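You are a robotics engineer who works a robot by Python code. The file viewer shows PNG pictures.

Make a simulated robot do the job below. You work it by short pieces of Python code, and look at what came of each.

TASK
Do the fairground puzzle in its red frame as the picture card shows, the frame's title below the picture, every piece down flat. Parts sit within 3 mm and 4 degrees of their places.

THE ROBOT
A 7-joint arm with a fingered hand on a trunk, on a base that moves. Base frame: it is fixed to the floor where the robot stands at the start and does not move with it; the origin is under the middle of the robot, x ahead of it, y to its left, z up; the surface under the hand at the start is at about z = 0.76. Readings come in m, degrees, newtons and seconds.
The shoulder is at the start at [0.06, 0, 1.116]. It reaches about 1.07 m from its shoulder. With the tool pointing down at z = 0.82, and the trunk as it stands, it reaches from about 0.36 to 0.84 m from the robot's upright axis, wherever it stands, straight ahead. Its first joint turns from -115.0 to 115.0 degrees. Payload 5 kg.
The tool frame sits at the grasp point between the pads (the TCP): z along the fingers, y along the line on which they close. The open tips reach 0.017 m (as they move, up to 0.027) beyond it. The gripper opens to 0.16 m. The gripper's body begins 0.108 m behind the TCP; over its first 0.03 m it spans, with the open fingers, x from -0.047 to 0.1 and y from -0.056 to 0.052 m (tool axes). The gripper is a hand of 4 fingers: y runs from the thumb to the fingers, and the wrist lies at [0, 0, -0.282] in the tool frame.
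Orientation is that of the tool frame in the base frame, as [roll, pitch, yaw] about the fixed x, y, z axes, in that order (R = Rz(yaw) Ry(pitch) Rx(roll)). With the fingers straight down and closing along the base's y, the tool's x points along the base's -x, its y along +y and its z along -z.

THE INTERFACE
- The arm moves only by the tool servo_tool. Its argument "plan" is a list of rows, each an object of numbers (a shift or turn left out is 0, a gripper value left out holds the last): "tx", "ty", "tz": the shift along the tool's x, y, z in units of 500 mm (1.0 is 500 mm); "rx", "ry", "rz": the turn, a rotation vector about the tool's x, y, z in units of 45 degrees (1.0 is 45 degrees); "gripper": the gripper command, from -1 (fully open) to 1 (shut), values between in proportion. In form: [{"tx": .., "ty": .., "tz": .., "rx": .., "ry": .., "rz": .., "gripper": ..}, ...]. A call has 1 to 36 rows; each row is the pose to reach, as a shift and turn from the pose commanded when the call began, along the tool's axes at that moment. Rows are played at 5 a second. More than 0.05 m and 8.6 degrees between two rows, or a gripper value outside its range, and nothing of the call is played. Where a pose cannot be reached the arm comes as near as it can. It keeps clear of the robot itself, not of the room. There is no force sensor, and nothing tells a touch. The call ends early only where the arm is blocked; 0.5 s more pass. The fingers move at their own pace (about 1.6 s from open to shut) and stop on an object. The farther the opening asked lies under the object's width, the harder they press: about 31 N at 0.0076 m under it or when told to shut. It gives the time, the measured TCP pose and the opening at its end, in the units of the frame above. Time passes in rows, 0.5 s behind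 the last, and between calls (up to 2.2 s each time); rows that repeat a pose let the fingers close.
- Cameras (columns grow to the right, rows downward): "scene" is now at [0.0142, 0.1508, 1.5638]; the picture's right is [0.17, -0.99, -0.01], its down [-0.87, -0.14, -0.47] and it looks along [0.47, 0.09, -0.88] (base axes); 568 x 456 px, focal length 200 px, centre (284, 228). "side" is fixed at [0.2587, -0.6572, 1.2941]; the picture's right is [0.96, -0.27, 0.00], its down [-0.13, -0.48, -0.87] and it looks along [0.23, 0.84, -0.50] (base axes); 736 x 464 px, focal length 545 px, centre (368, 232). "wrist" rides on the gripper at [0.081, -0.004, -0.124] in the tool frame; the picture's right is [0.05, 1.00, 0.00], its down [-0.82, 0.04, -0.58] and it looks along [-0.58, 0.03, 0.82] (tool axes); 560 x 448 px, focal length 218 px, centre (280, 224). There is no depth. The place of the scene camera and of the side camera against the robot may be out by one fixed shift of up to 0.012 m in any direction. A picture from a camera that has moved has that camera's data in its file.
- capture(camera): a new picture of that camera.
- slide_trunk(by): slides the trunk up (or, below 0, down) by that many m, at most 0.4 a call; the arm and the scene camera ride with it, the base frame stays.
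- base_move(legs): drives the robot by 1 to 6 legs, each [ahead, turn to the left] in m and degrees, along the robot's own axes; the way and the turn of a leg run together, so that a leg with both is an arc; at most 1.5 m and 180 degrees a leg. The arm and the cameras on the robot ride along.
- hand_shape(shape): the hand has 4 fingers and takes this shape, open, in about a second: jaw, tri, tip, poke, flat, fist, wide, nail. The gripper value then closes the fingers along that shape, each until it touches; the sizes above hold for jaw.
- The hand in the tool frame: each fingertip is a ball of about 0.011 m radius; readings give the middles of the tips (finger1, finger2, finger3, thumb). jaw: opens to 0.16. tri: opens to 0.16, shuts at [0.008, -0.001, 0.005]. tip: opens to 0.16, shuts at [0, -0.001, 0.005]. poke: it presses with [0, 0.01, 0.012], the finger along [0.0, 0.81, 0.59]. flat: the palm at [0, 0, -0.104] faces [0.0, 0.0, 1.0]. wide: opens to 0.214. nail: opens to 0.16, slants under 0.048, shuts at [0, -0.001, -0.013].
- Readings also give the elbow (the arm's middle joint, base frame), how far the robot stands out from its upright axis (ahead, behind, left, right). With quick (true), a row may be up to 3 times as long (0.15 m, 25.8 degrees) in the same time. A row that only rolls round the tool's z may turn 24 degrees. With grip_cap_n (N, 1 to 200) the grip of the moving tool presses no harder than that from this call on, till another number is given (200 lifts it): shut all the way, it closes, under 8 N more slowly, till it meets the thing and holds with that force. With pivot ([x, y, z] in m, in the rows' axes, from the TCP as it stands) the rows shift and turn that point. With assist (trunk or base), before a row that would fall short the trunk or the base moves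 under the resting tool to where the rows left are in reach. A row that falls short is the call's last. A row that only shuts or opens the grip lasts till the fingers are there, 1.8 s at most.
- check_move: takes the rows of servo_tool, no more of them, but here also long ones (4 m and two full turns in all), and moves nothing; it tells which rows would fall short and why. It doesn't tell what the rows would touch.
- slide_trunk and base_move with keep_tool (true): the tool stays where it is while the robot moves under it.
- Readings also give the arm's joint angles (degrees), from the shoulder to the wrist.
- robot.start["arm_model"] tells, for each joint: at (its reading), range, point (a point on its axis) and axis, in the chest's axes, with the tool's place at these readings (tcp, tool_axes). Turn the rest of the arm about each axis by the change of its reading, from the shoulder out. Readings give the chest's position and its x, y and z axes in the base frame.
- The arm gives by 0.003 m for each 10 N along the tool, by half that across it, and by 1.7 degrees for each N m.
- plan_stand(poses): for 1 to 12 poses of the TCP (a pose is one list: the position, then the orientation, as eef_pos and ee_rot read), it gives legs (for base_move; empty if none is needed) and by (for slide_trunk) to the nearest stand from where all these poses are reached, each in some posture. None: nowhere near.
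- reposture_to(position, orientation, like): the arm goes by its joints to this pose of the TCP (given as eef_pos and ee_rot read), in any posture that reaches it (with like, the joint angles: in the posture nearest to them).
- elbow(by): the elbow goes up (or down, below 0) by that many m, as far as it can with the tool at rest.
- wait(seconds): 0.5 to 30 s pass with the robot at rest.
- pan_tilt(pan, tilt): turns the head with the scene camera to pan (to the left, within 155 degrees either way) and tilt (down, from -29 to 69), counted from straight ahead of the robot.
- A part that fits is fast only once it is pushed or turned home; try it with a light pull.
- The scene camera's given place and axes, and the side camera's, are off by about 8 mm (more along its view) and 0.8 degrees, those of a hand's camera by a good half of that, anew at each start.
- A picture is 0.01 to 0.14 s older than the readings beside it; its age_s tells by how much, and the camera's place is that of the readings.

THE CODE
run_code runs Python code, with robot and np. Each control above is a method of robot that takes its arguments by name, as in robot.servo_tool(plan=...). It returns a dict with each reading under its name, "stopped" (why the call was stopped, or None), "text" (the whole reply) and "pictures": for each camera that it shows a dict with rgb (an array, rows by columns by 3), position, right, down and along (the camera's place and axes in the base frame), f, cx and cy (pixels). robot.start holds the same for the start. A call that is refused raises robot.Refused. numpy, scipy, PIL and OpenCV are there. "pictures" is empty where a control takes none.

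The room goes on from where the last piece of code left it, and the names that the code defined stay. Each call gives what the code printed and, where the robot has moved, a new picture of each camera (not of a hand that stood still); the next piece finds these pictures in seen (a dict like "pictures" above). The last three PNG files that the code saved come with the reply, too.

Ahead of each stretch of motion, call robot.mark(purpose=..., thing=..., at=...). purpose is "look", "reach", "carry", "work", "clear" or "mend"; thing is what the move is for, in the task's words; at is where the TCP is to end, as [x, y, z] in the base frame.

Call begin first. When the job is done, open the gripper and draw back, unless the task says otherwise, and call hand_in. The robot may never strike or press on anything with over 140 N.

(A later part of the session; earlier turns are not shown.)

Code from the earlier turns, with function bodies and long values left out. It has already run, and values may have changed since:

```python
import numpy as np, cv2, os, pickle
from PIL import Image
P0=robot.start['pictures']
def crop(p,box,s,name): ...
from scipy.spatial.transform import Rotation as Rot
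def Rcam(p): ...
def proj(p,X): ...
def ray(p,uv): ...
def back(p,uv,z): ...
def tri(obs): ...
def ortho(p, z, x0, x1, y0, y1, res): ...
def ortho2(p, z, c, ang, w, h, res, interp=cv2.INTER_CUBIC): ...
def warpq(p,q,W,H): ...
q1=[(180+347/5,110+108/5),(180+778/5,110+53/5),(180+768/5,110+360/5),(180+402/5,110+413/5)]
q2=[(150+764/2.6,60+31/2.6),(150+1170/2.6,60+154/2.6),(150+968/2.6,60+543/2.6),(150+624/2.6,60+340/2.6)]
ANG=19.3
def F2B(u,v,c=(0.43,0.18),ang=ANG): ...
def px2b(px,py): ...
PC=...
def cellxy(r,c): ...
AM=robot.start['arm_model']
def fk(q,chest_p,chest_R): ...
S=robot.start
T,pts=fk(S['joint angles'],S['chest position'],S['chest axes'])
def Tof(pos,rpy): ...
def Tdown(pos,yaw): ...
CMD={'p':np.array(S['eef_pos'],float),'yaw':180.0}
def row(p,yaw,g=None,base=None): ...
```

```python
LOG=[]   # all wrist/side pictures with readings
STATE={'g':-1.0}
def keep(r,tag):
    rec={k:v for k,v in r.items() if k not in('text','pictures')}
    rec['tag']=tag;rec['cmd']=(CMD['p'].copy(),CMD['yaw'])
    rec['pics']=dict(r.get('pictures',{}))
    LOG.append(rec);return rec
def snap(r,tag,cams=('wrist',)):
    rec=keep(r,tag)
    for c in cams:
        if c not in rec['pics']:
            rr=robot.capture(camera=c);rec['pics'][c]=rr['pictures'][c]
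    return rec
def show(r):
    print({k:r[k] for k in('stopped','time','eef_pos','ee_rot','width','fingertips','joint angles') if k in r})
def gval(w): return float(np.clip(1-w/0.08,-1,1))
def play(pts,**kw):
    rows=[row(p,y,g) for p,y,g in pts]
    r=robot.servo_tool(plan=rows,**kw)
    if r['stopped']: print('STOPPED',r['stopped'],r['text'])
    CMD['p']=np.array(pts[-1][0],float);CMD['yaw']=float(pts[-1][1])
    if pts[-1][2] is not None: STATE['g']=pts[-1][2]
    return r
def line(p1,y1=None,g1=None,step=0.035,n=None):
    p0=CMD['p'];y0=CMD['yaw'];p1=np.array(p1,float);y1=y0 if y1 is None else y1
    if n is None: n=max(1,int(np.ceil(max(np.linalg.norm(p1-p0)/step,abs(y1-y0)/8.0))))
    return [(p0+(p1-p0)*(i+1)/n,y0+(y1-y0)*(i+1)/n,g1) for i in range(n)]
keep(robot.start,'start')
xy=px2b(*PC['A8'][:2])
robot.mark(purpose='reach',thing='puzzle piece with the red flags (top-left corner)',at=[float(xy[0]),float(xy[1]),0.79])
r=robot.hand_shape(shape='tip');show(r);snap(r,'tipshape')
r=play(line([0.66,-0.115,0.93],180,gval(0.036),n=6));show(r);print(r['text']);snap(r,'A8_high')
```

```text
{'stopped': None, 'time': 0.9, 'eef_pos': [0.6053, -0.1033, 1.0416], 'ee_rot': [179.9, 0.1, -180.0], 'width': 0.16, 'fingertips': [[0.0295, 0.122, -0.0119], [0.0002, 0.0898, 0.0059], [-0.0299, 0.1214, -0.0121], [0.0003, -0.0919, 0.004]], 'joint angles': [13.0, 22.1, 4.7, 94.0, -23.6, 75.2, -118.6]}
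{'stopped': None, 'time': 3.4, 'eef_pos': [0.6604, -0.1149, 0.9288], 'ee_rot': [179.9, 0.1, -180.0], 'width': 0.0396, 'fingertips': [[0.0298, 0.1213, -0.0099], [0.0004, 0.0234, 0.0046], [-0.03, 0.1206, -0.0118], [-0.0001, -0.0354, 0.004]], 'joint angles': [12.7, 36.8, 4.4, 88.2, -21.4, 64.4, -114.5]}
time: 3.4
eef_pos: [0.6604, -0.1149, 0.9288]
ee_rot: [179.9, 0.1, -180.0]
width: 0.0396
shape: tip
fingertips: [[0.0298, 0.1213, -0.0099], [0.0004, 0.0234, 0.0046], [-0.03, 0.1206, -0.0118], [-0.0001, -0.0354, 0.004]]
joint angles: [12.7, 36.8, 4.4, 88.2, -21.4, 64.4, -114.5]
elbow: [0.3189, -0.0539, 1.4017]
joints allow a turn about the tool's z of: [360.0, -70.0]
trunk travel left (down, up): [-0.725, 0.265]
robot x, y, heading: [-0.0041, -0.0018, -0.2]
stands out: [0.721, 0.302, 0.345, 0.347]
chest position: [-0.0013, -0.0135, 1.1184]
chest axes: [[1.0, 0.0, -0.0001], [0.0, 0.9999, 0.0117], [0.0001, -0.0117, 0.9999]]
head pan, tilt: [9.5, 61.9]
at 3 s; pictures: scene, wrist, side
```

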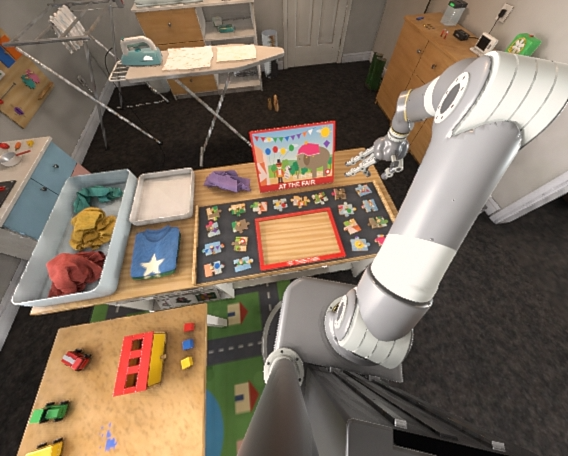

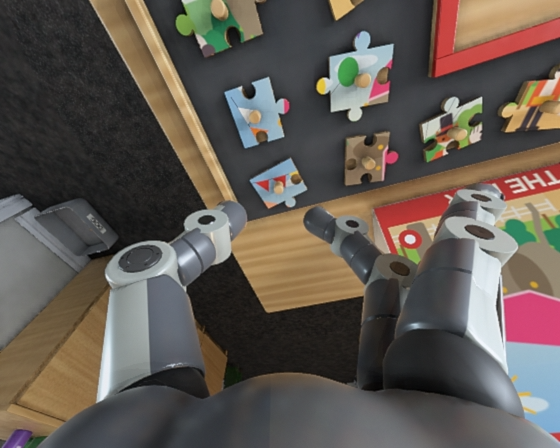

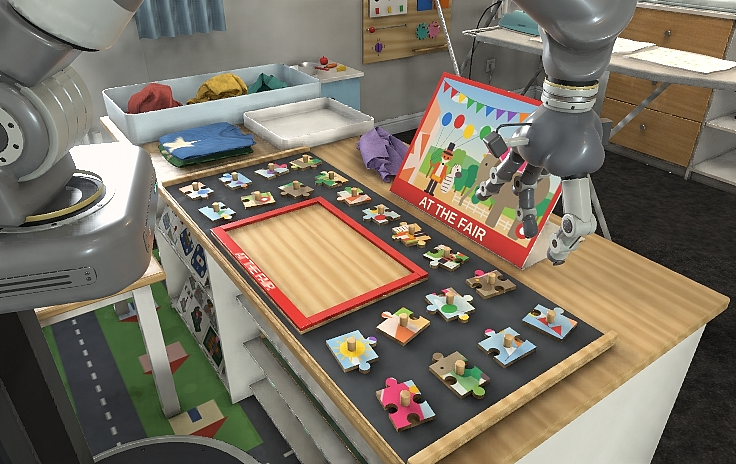

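```python
r=robot.capture(camera='wrist');print(r['text'])
W1=r['pictures']['wrist'];print({k:v for k,v in W1.items() if k!='rgb'})
crop(W1,(200,20,420,250),6,'a.png')
crop(seen['side'],(400,240,620,440),6,'b.png')
crop(W1,(400,0,560,200),6,'c.png')
```

```text
taken
{'position': array([ 0.5789, -0.12  ,  1.0511]), 'right': array([-0.0512,  0.9986,  0.0027]), 'down': array([0.8143, 0.0402, 0.579 ]), 'along': array([ 0.5782,  0.0319, -0.8153]), 'f': 218.0, 'cx': 280.0, 'cy': 224.0, 'age_s': 0.078}
at 3 s; pictures: a.png, b.png, c.png
```

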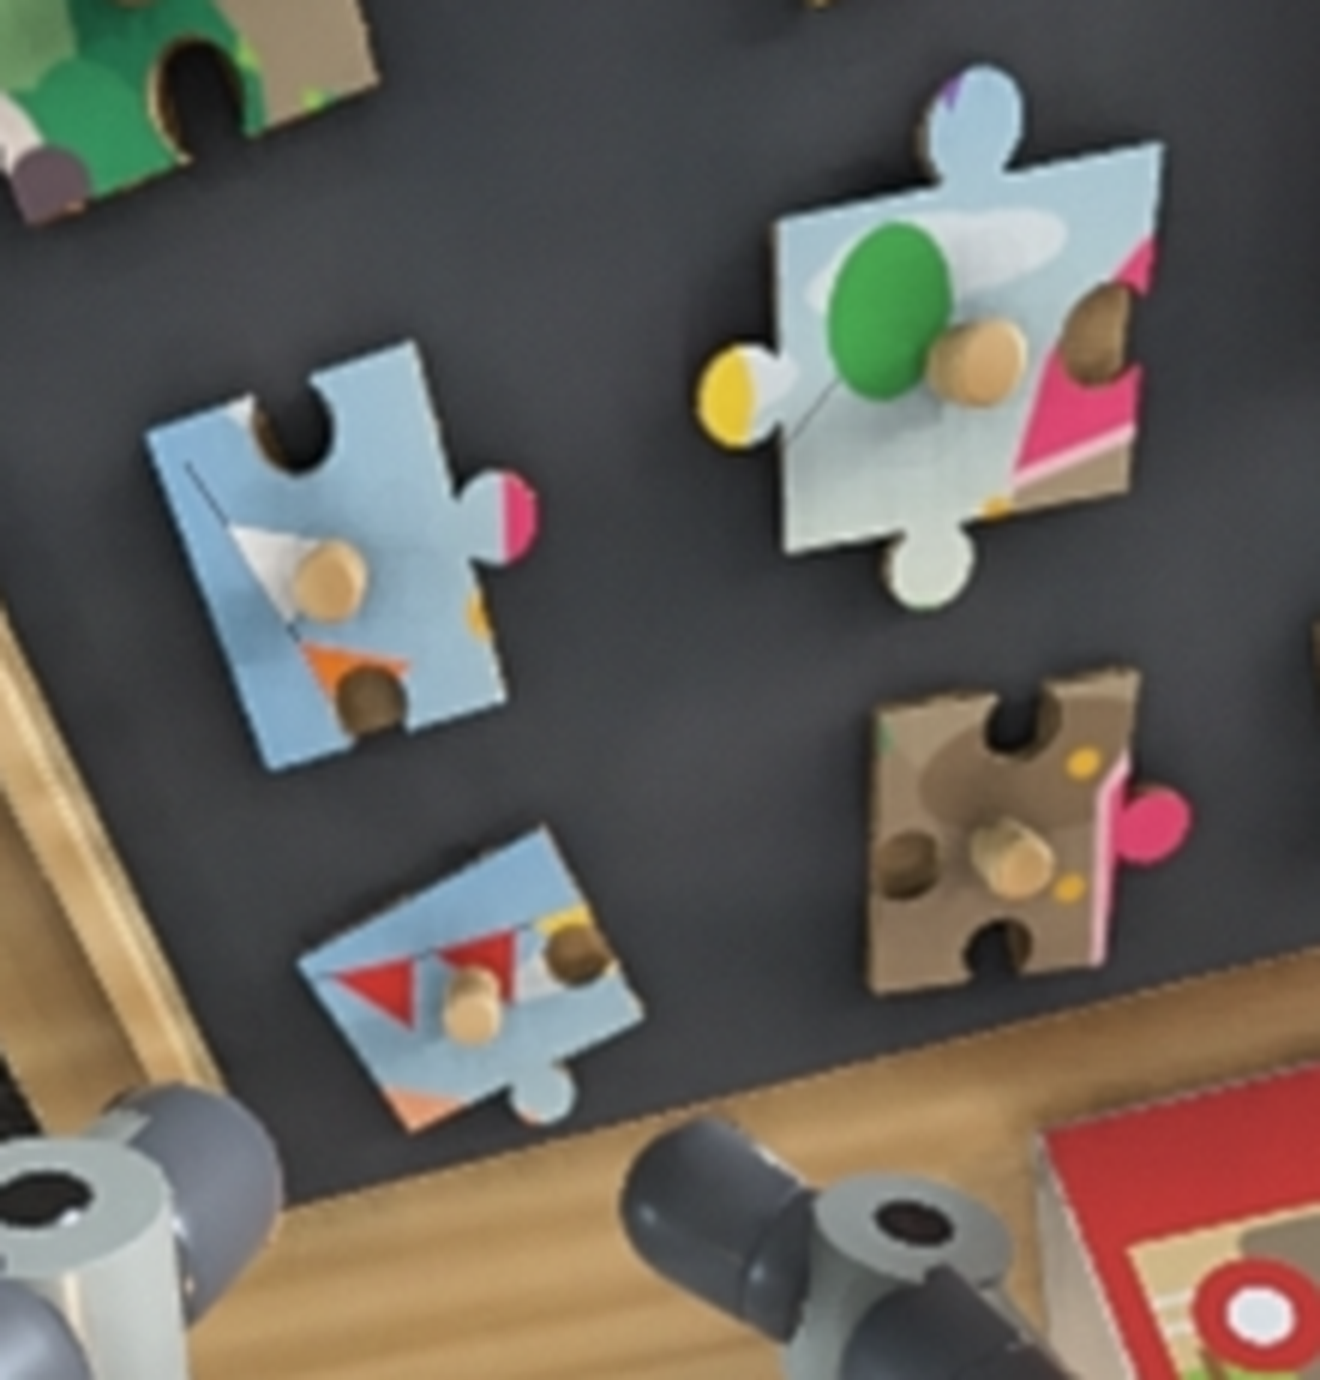

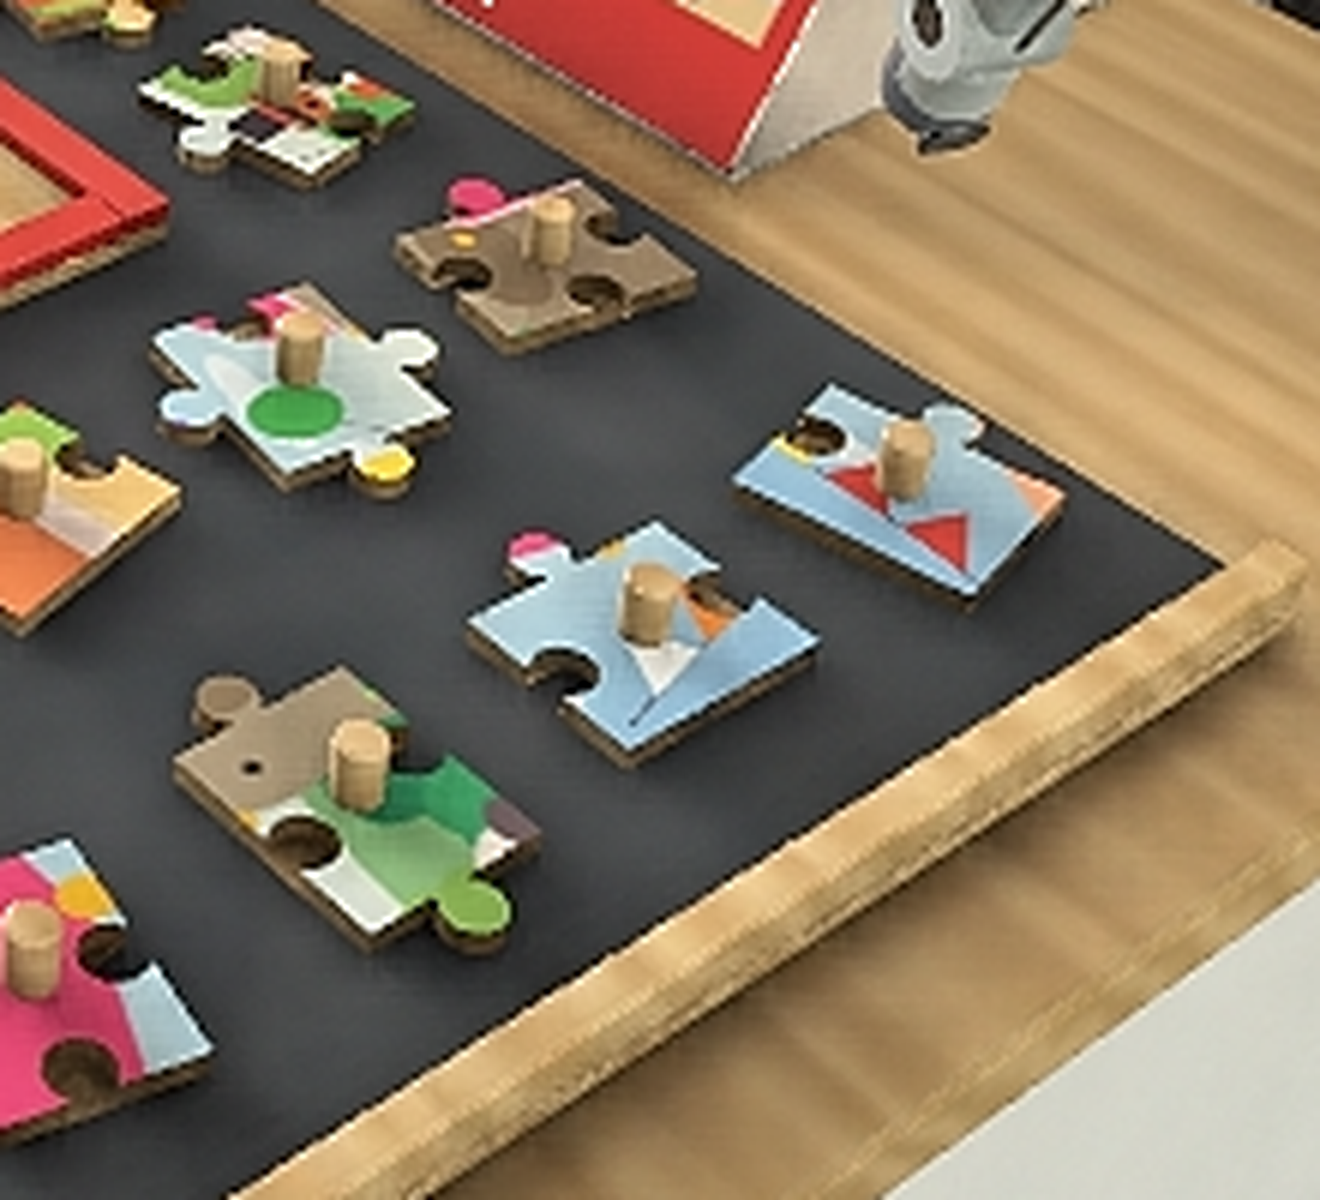

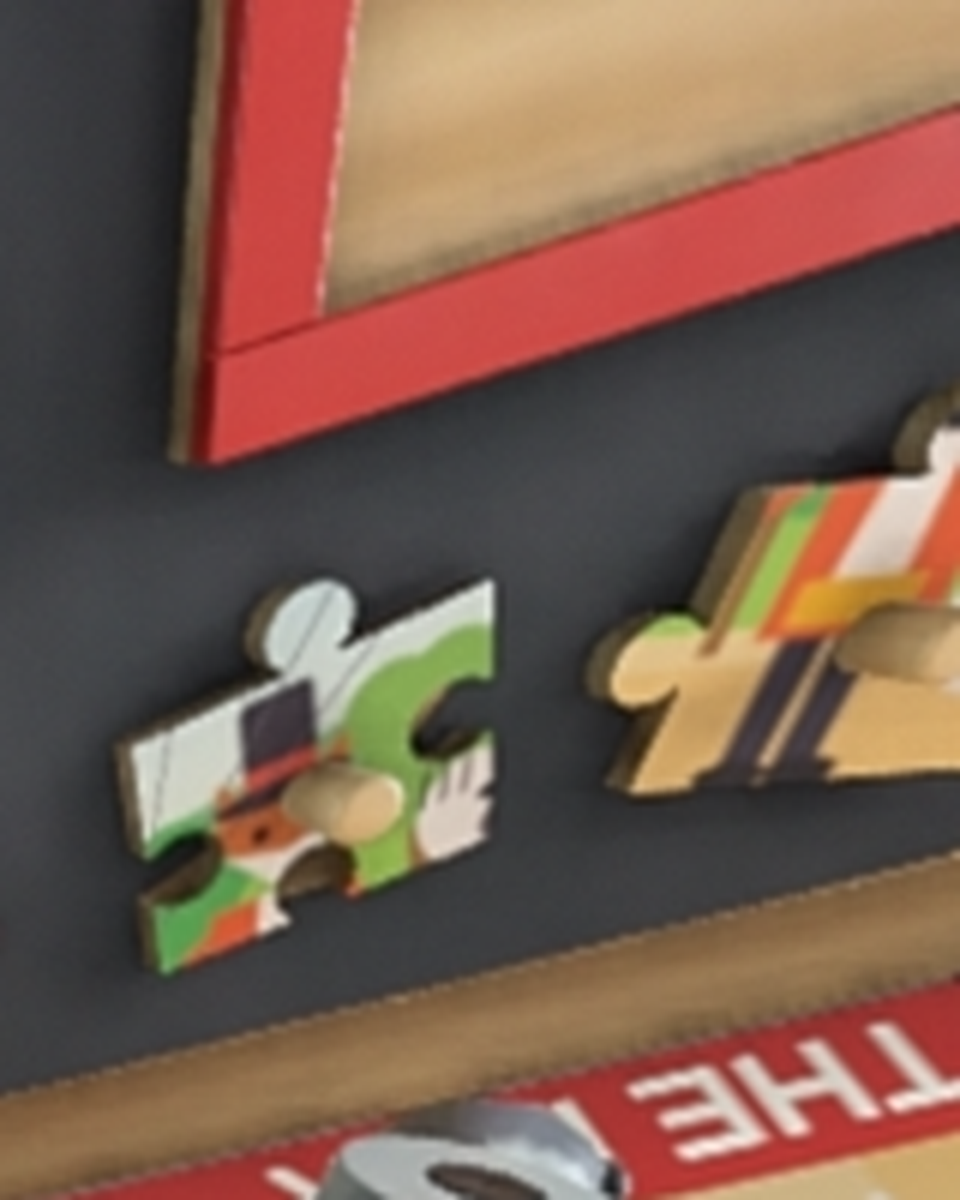

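```python
w1=np.array([(298,962),(545,825),(645,1018),(412,1133),(472,1015),(146,434),(414,340),(507,698),(272,771),(331,582),(778,220),(1165,142),(1129,490),(785,553),(984,363),(876,707),(1138,668),(1102,964),(875,995),(1024,868)])/6+[200,20]
s1=np.array([(974,592),(734,478),(832,383),(1066,492),(908,438),(630,750),(468,622),(657,521),(821,638),(651,580),(285,476),(150,343),(308,283),(451,410),(301,328),(513,340),(395,238),(580,180),(697,272),(553,210)])/6+[400,240]
w0=np.array([(335,549),(421,502),(459,567),(377,610),(397,566),(286,373),(376,345),(407,459),(326,483),(345,424),(490,308),(613,287),(613,394),(498,413),(557,356),(537,459),(622,448),(620,549),(540,559),(583,514)])/3+[140,0]
for i in range(20):
    a=tri([(W1,w1[i]),(P0['wrist'],w0[i])]);b=tri([(W1,w1[i]),(P0['side'],s1[i])])
    print(i%5,a.round(4),b.round(4))
# fingertips projected
rec=LOG[-1];T=Tof(rec['eef_pos'],rec['ee_rot'])
for f in rec['fingertips']:
    print((proj(W1,(T@np.r_[f,1])[:3])-[200,20])*6)
for rec in LOG:
    T=Tof(rec['eef_pos'],rec['ee_rot']);p=rec['pics']['wrist']
    print(T[:3,:3].T@(p['position']-T[:3,3]),(Rcam(p)@T[:3,:3]).round(4).tolist())
```

```text
0 [ 0.6488 -0.1393  0.8973] [ 0.6973 -0.1519  0.7735]
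1 [ 0.6677 -0.1007  0.7841] [ 0.6642 -0.098   0.772 ]
2 [ 0.7221 -0.0712  0.7592] [ 0.7066 -0.072   0.775 ]
3 [ 0.7857 -0.1289  0.7134] [ 0.7399 -0.1256  0.7751]
4 [ 0.7276 -0.1136  0.7508] [ 0.7009 -0.1124  0.7893]
0 [ 0.6027 -0.179   0.7717] [ 0.5956 -0.1762  0.7684]
1 [ 0.5861 -0.1298  0.77  ] [ 0.579  -0.1269  0.7671]
2 [ 0.6432 -0.1101  0.7824] [ 0.6386 -0.1072  0.7706]
3 [ 0.655  -0.1553  0.7971] [ 0.6552 -0.1557  0.7714]
4 [ 0.6211 -0.1435  0.7995] [ 0.6166 -0.1413  0.7849]
0 [ 0.5657 -0.0683  0.7661] [ 0.5587 -0.0635  0.7646]
1 [ 0.5523 -0.005   0.7669] [0.5457 0.002  0.761 ]
2 [0.6035 0.0053 0.7705] [0.5966 0.0115 0.7654]
3 [ 0.6158 -0.0595  0.7781] [ 0.6091 -0.0541  0.7696]
4 [ 0.5843 -0.0319  0.7825] [ 0.5772 -0.0271  0.7813]
0 [ 0.6489 -0.0278  0.7501] [ 0.6369 -0.031   0.7706]
1 [0.6348 0.0191 0.7666] [0.6274 0.0224 0.7682]
2 [0.6998 0.0331 0.7663] [0.6893 0.0324 0.7723]
3 [ 0.71   -0.0184  0.7664] [ 0.6974 -0.0196  0.7755]
4 [ 0.6696 -0.0019  0.7881] [0.6633 0.0019 0.7864]
[1765.39598772 1038.14507395]
[ 687.33623074 1169.86181688]
[1467.12008481 1488.35716817]
[ 175.26450048 1154.51218518]
[ 0.08118328 -0.00538315 -0.12425147] [[0.0512, 0.9987, 0.0003], [-0.8158, 0.0418, -0.5769], [-0.5762, 0.0293, 0.8169]]
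[ 0.08118346 -0.00548332 -0.12415164] [[0.0513, 0.9987, -0.001], [-0.8156, 0.0412, -0.5771], [-0.5764, 0.0304, 0.8168]]
[ 0.08128642 -0.00488629 -0.12245077] [[0.0512, 0.9986, -0.001], [-0.8153, 0.0412, -0.5775], [-0.5768, 0.0305, 0.8164]]
at 3 s; pictures: none, as the robot has not moved
```

```python
print({k:v for k,v in r.items() if k!='pictures'})
print({k:v for k,v in seen['wrist'].items() if k!='rgb'})
print({k:v for k,v in LOG[-1]['pics']['wrist'].items() if k!='rgb'}, LOG[-1]['pics'].keys())
rr=robot.check_move(plan=[{'tz':0.0}]);print({k:v for k,v in rr.items() if k!='pictures'})
print([m for m in dir(robot) if not m.startswith('_')])
```

```text
{'stopped': None, 'text': 'taken', 'taken': ''}
{'position': array([ 0.5789, -0.12  ,  1.0511]), 'right': array([-0.0512,  0.9986,  0.0027]), 'down': array([0.8143, 0.0402, 0.579 ]), 'along': array([ 0.5782,  0.0319, -0.8153]), 'f': 218.0, 'cx': 280.0, 'cy': 224.0, 'age_s': 0.078}
{'position': array([ 0.5789, -0.12  ,  1.0511]), 'right': array([-0.0512,  0.9986,  0.0027]), 'down': array([0.8143, 0.0402, 0.579 ]), 'along': array([ 0.5782,  0.0319, -0.8153]), 'f': 218.0, 'cx': 280.0, 'cy': 224.0, 'age_s': 0.078} dict_keys(['wrist'])
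{'stopped': None, 'text': 'every row is in reach\nfingertips at the last pose, as now bent (base frame): [[0.63, 0.006, 0.94], [0.66, -0.092, 0.924], [0.69, 0.006, 0.94], [0.66, -0.15, 0.925]]', 'every row is in reach': '', 'fingertips at the last pose, as now bent (base frame)': [[0.63, 0.006, 0.94], [0.66, -0.092, 0.924], [0.69, 0.006, 0.94], [0.66, -0.15, 0.925]]}
['Refused', 'start']
at 3 s; pictures: scene, wrist, side
```

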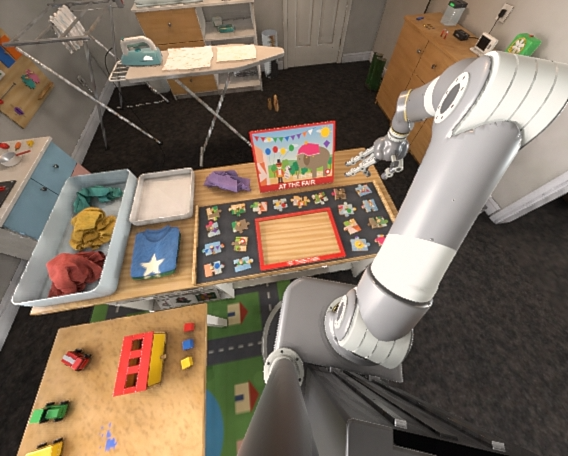

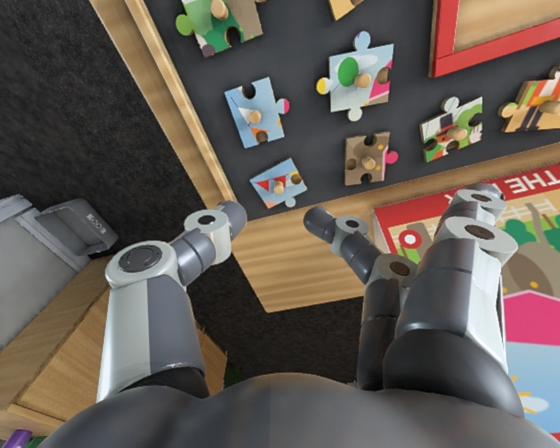

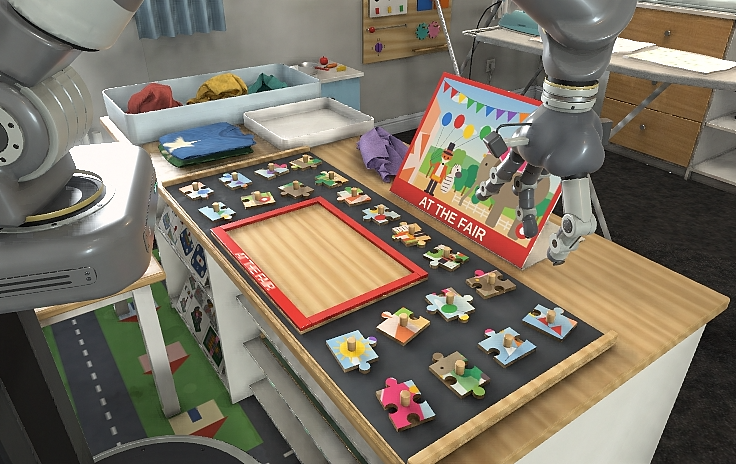

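```python
ims=[]
for c in [(0.583,-0.031),(0.617,-0.142),(0.70,-0.112),(0.668,0.0)]:
    ims.append(ortho2(W1,0.769,c,19.3,0.1,0.1,0.00014))
Image.fromarray(np.vstack([np.hstack(ims[:2]),np.hstack(ims[2:])])).save('a.png')
```

```text
at 3 s; pictures: a.png
```

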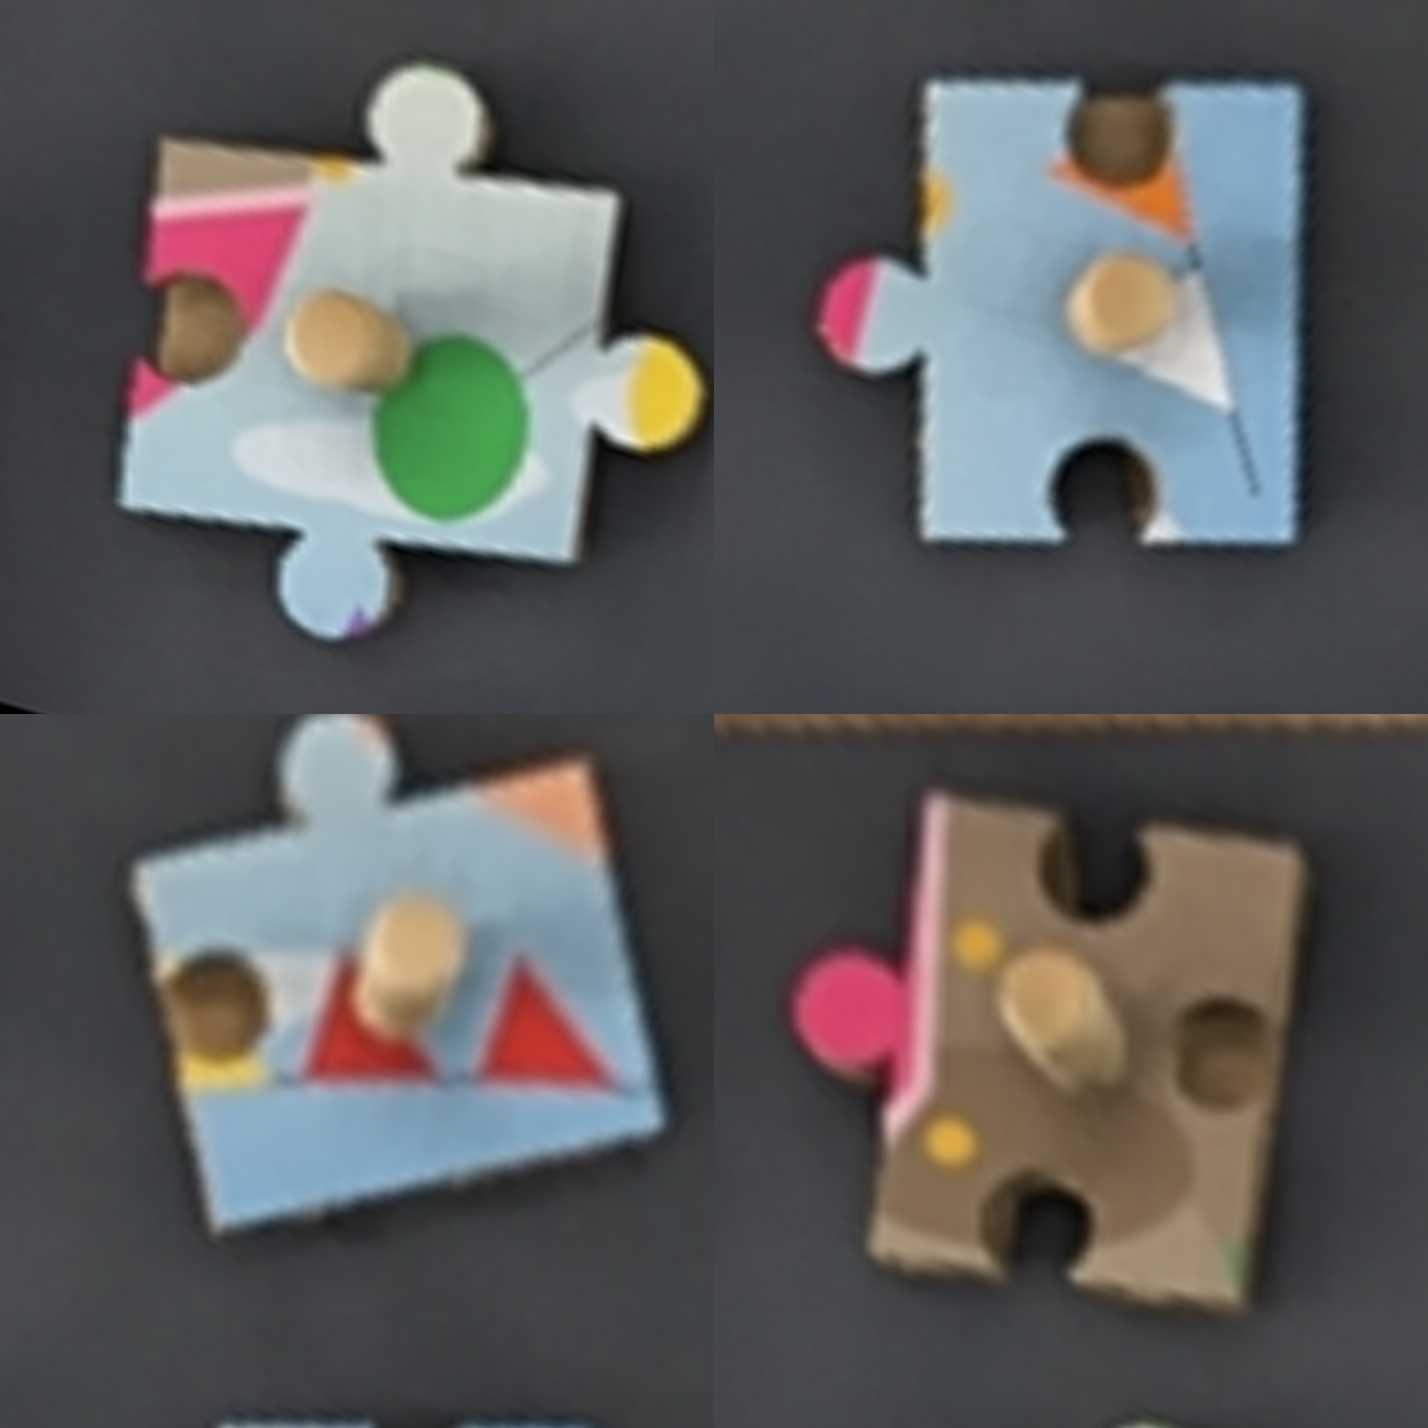

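```python
sides=[robot.capture(camera='side')['pictures']['side'] for i in range(6)]
Sav=dict(sides[0]);Sav['rgb']=np.mean([s['rgb'] for s in sides],0).astype(np.uint8)
print(np.std([s['rgb'].astype(float) for s in sides],0).mean())
crop(Sav,(365,345,505,440),10,'a.png')
crop(Sav,(315,280,485,380),9,'b.png')
crop(Sav,(455,260,585,370),10,'c.png')
```

```text
0.6572048630414351
at 3 s; pictures: a.png, b.png, c.png
```

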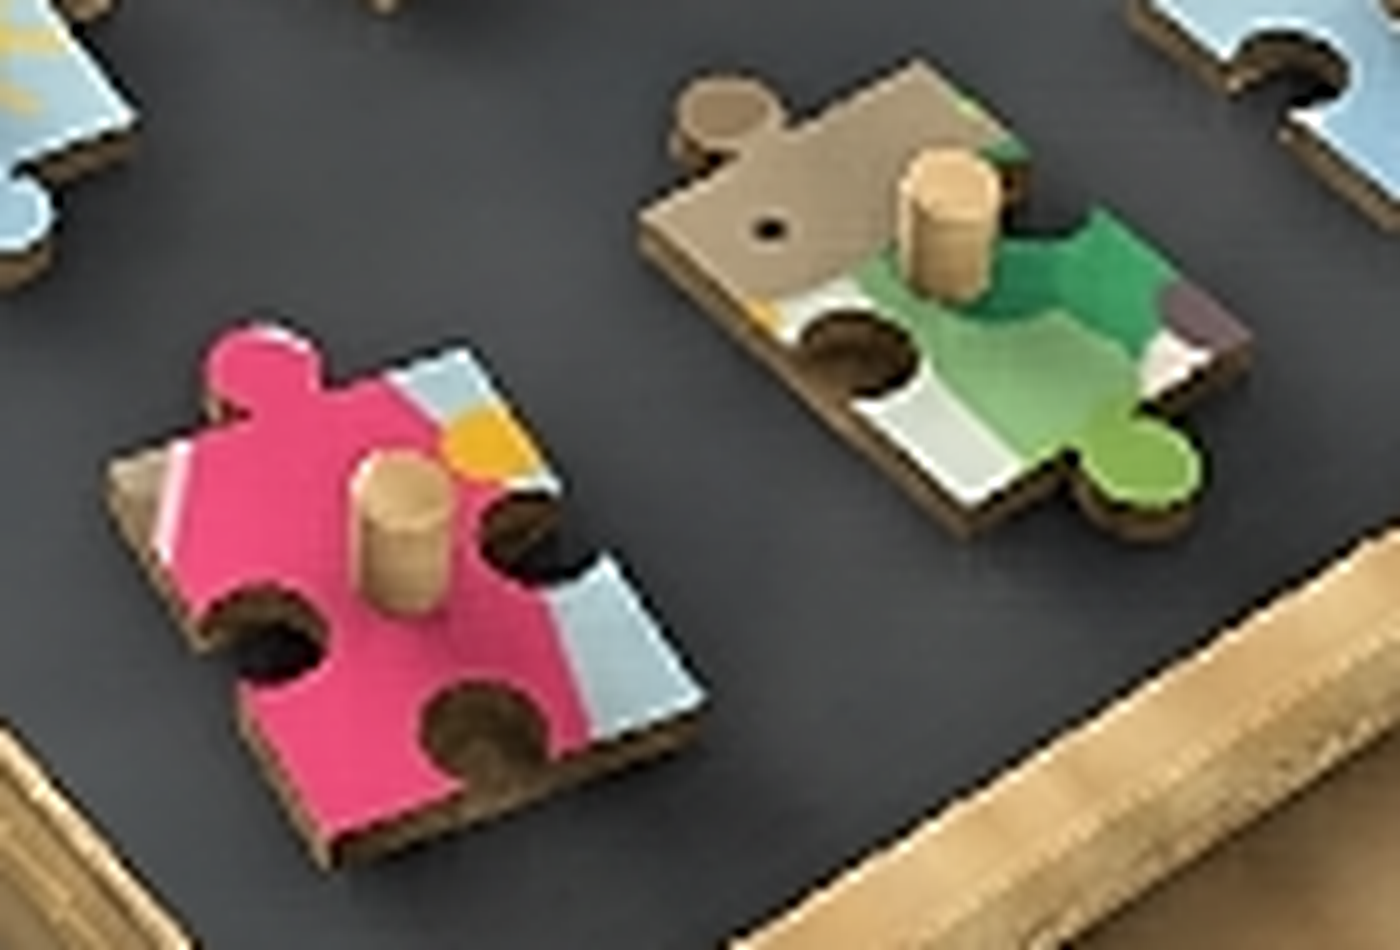

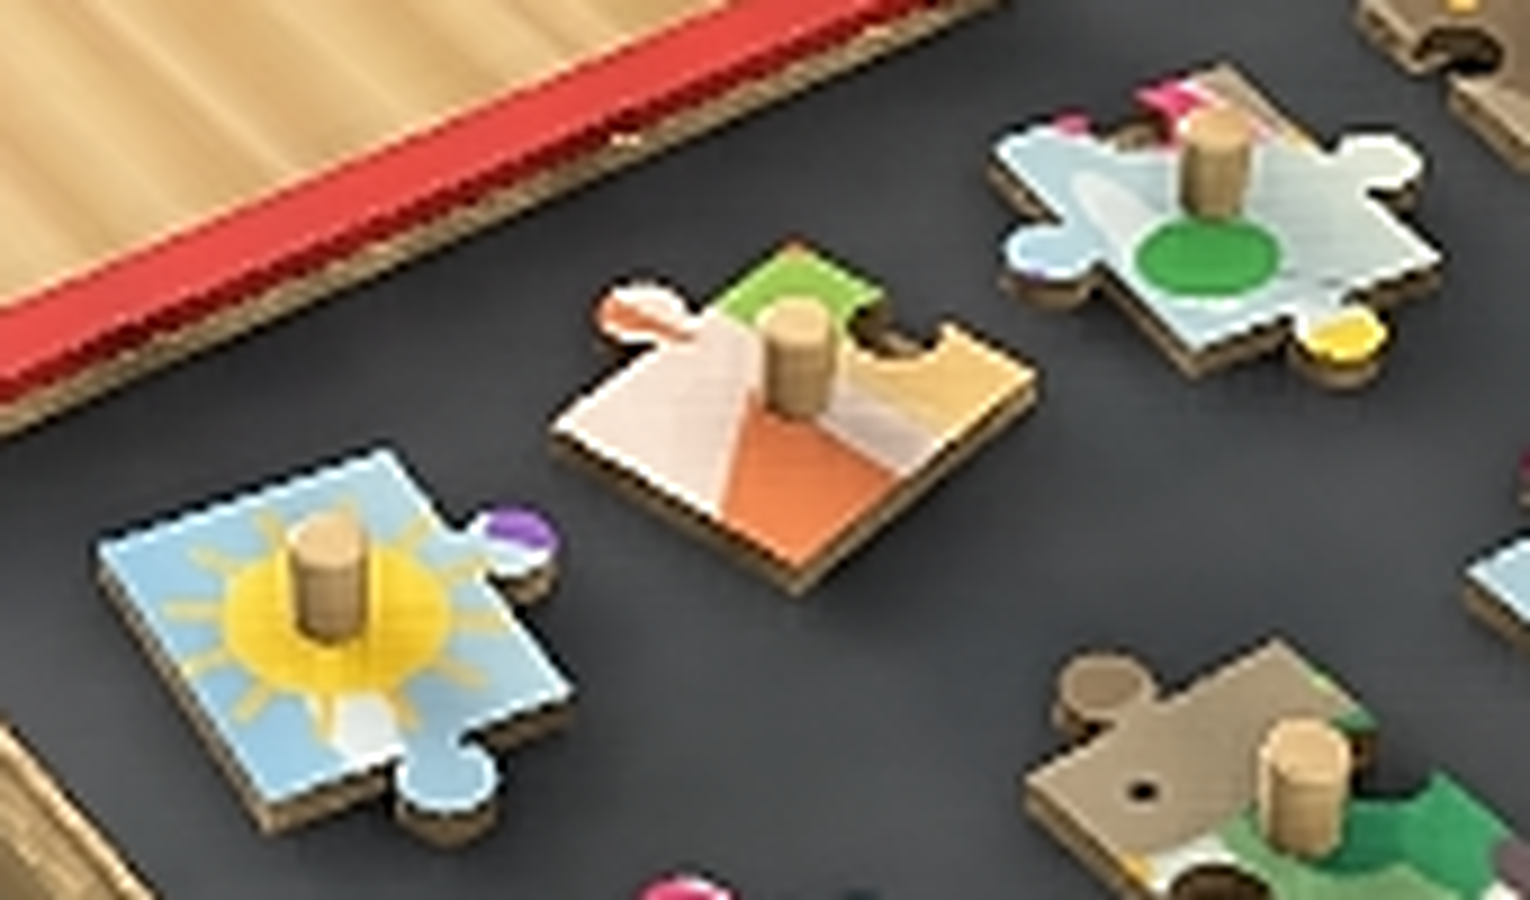

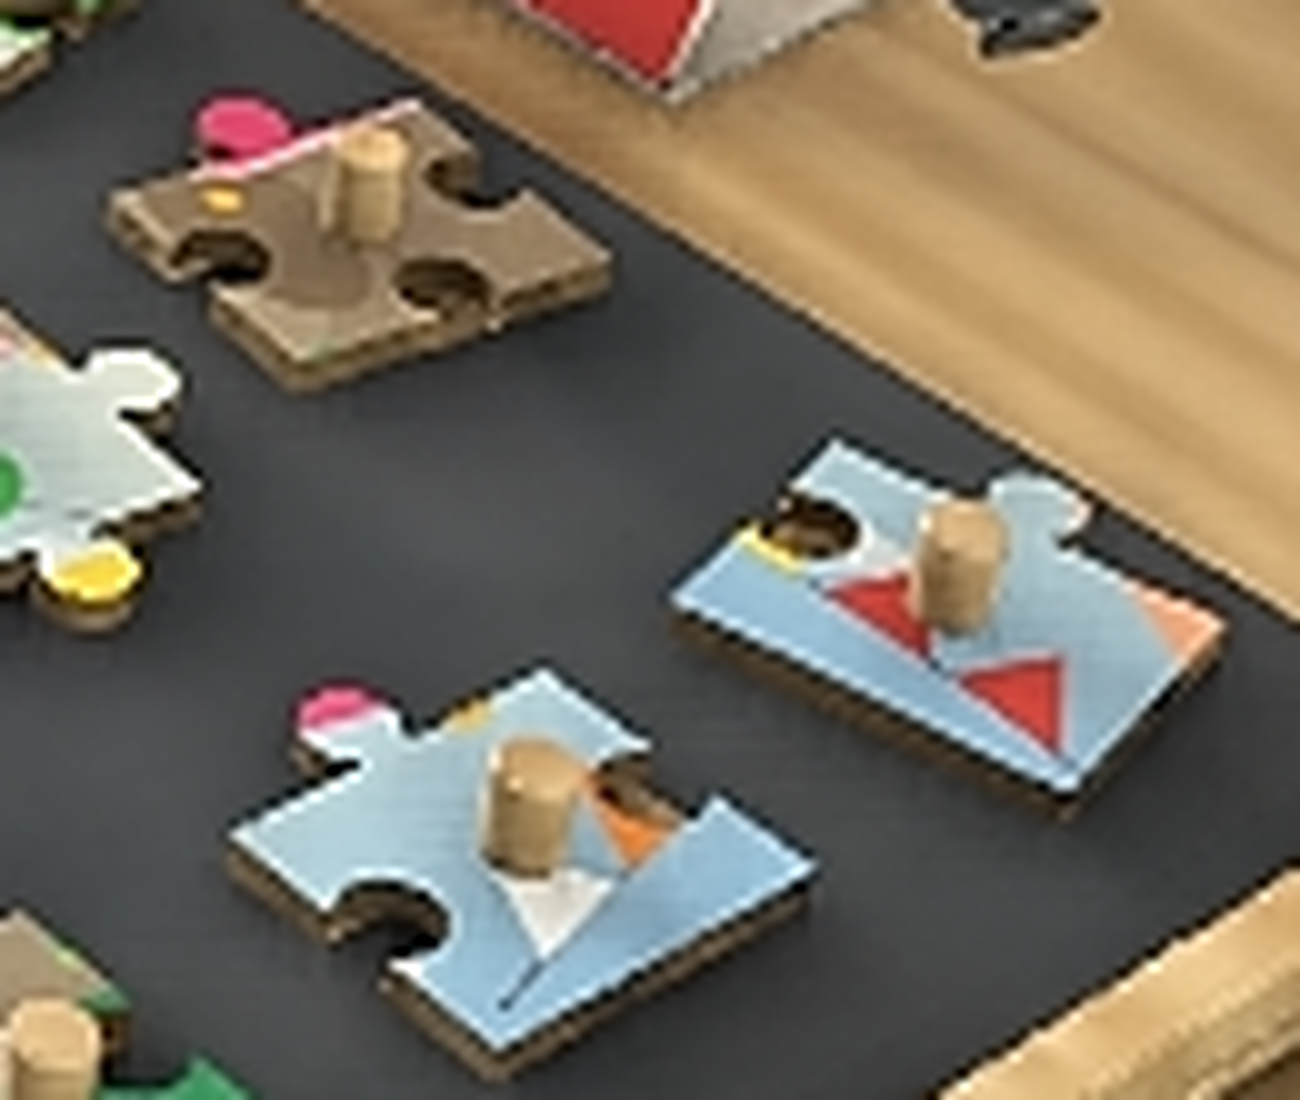

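```python
crop(Sav,(170,160,300,230),11,'a.png')
crop(Sav,(270,148,480,280),7,'b.png')
sc=[robot.capture(camera='scene')['pictures']['scene'] for i in range(6)]
Cav=dict(sc[0]);Cav['rgb']=np.mean([s['rgb'] for s in sc],0).astype(np.uint8)
crop(Cav,(198,190,318,285),12,'c.png')
```

```text
at 3 s; pictures: a.png, b.png, c.png
```

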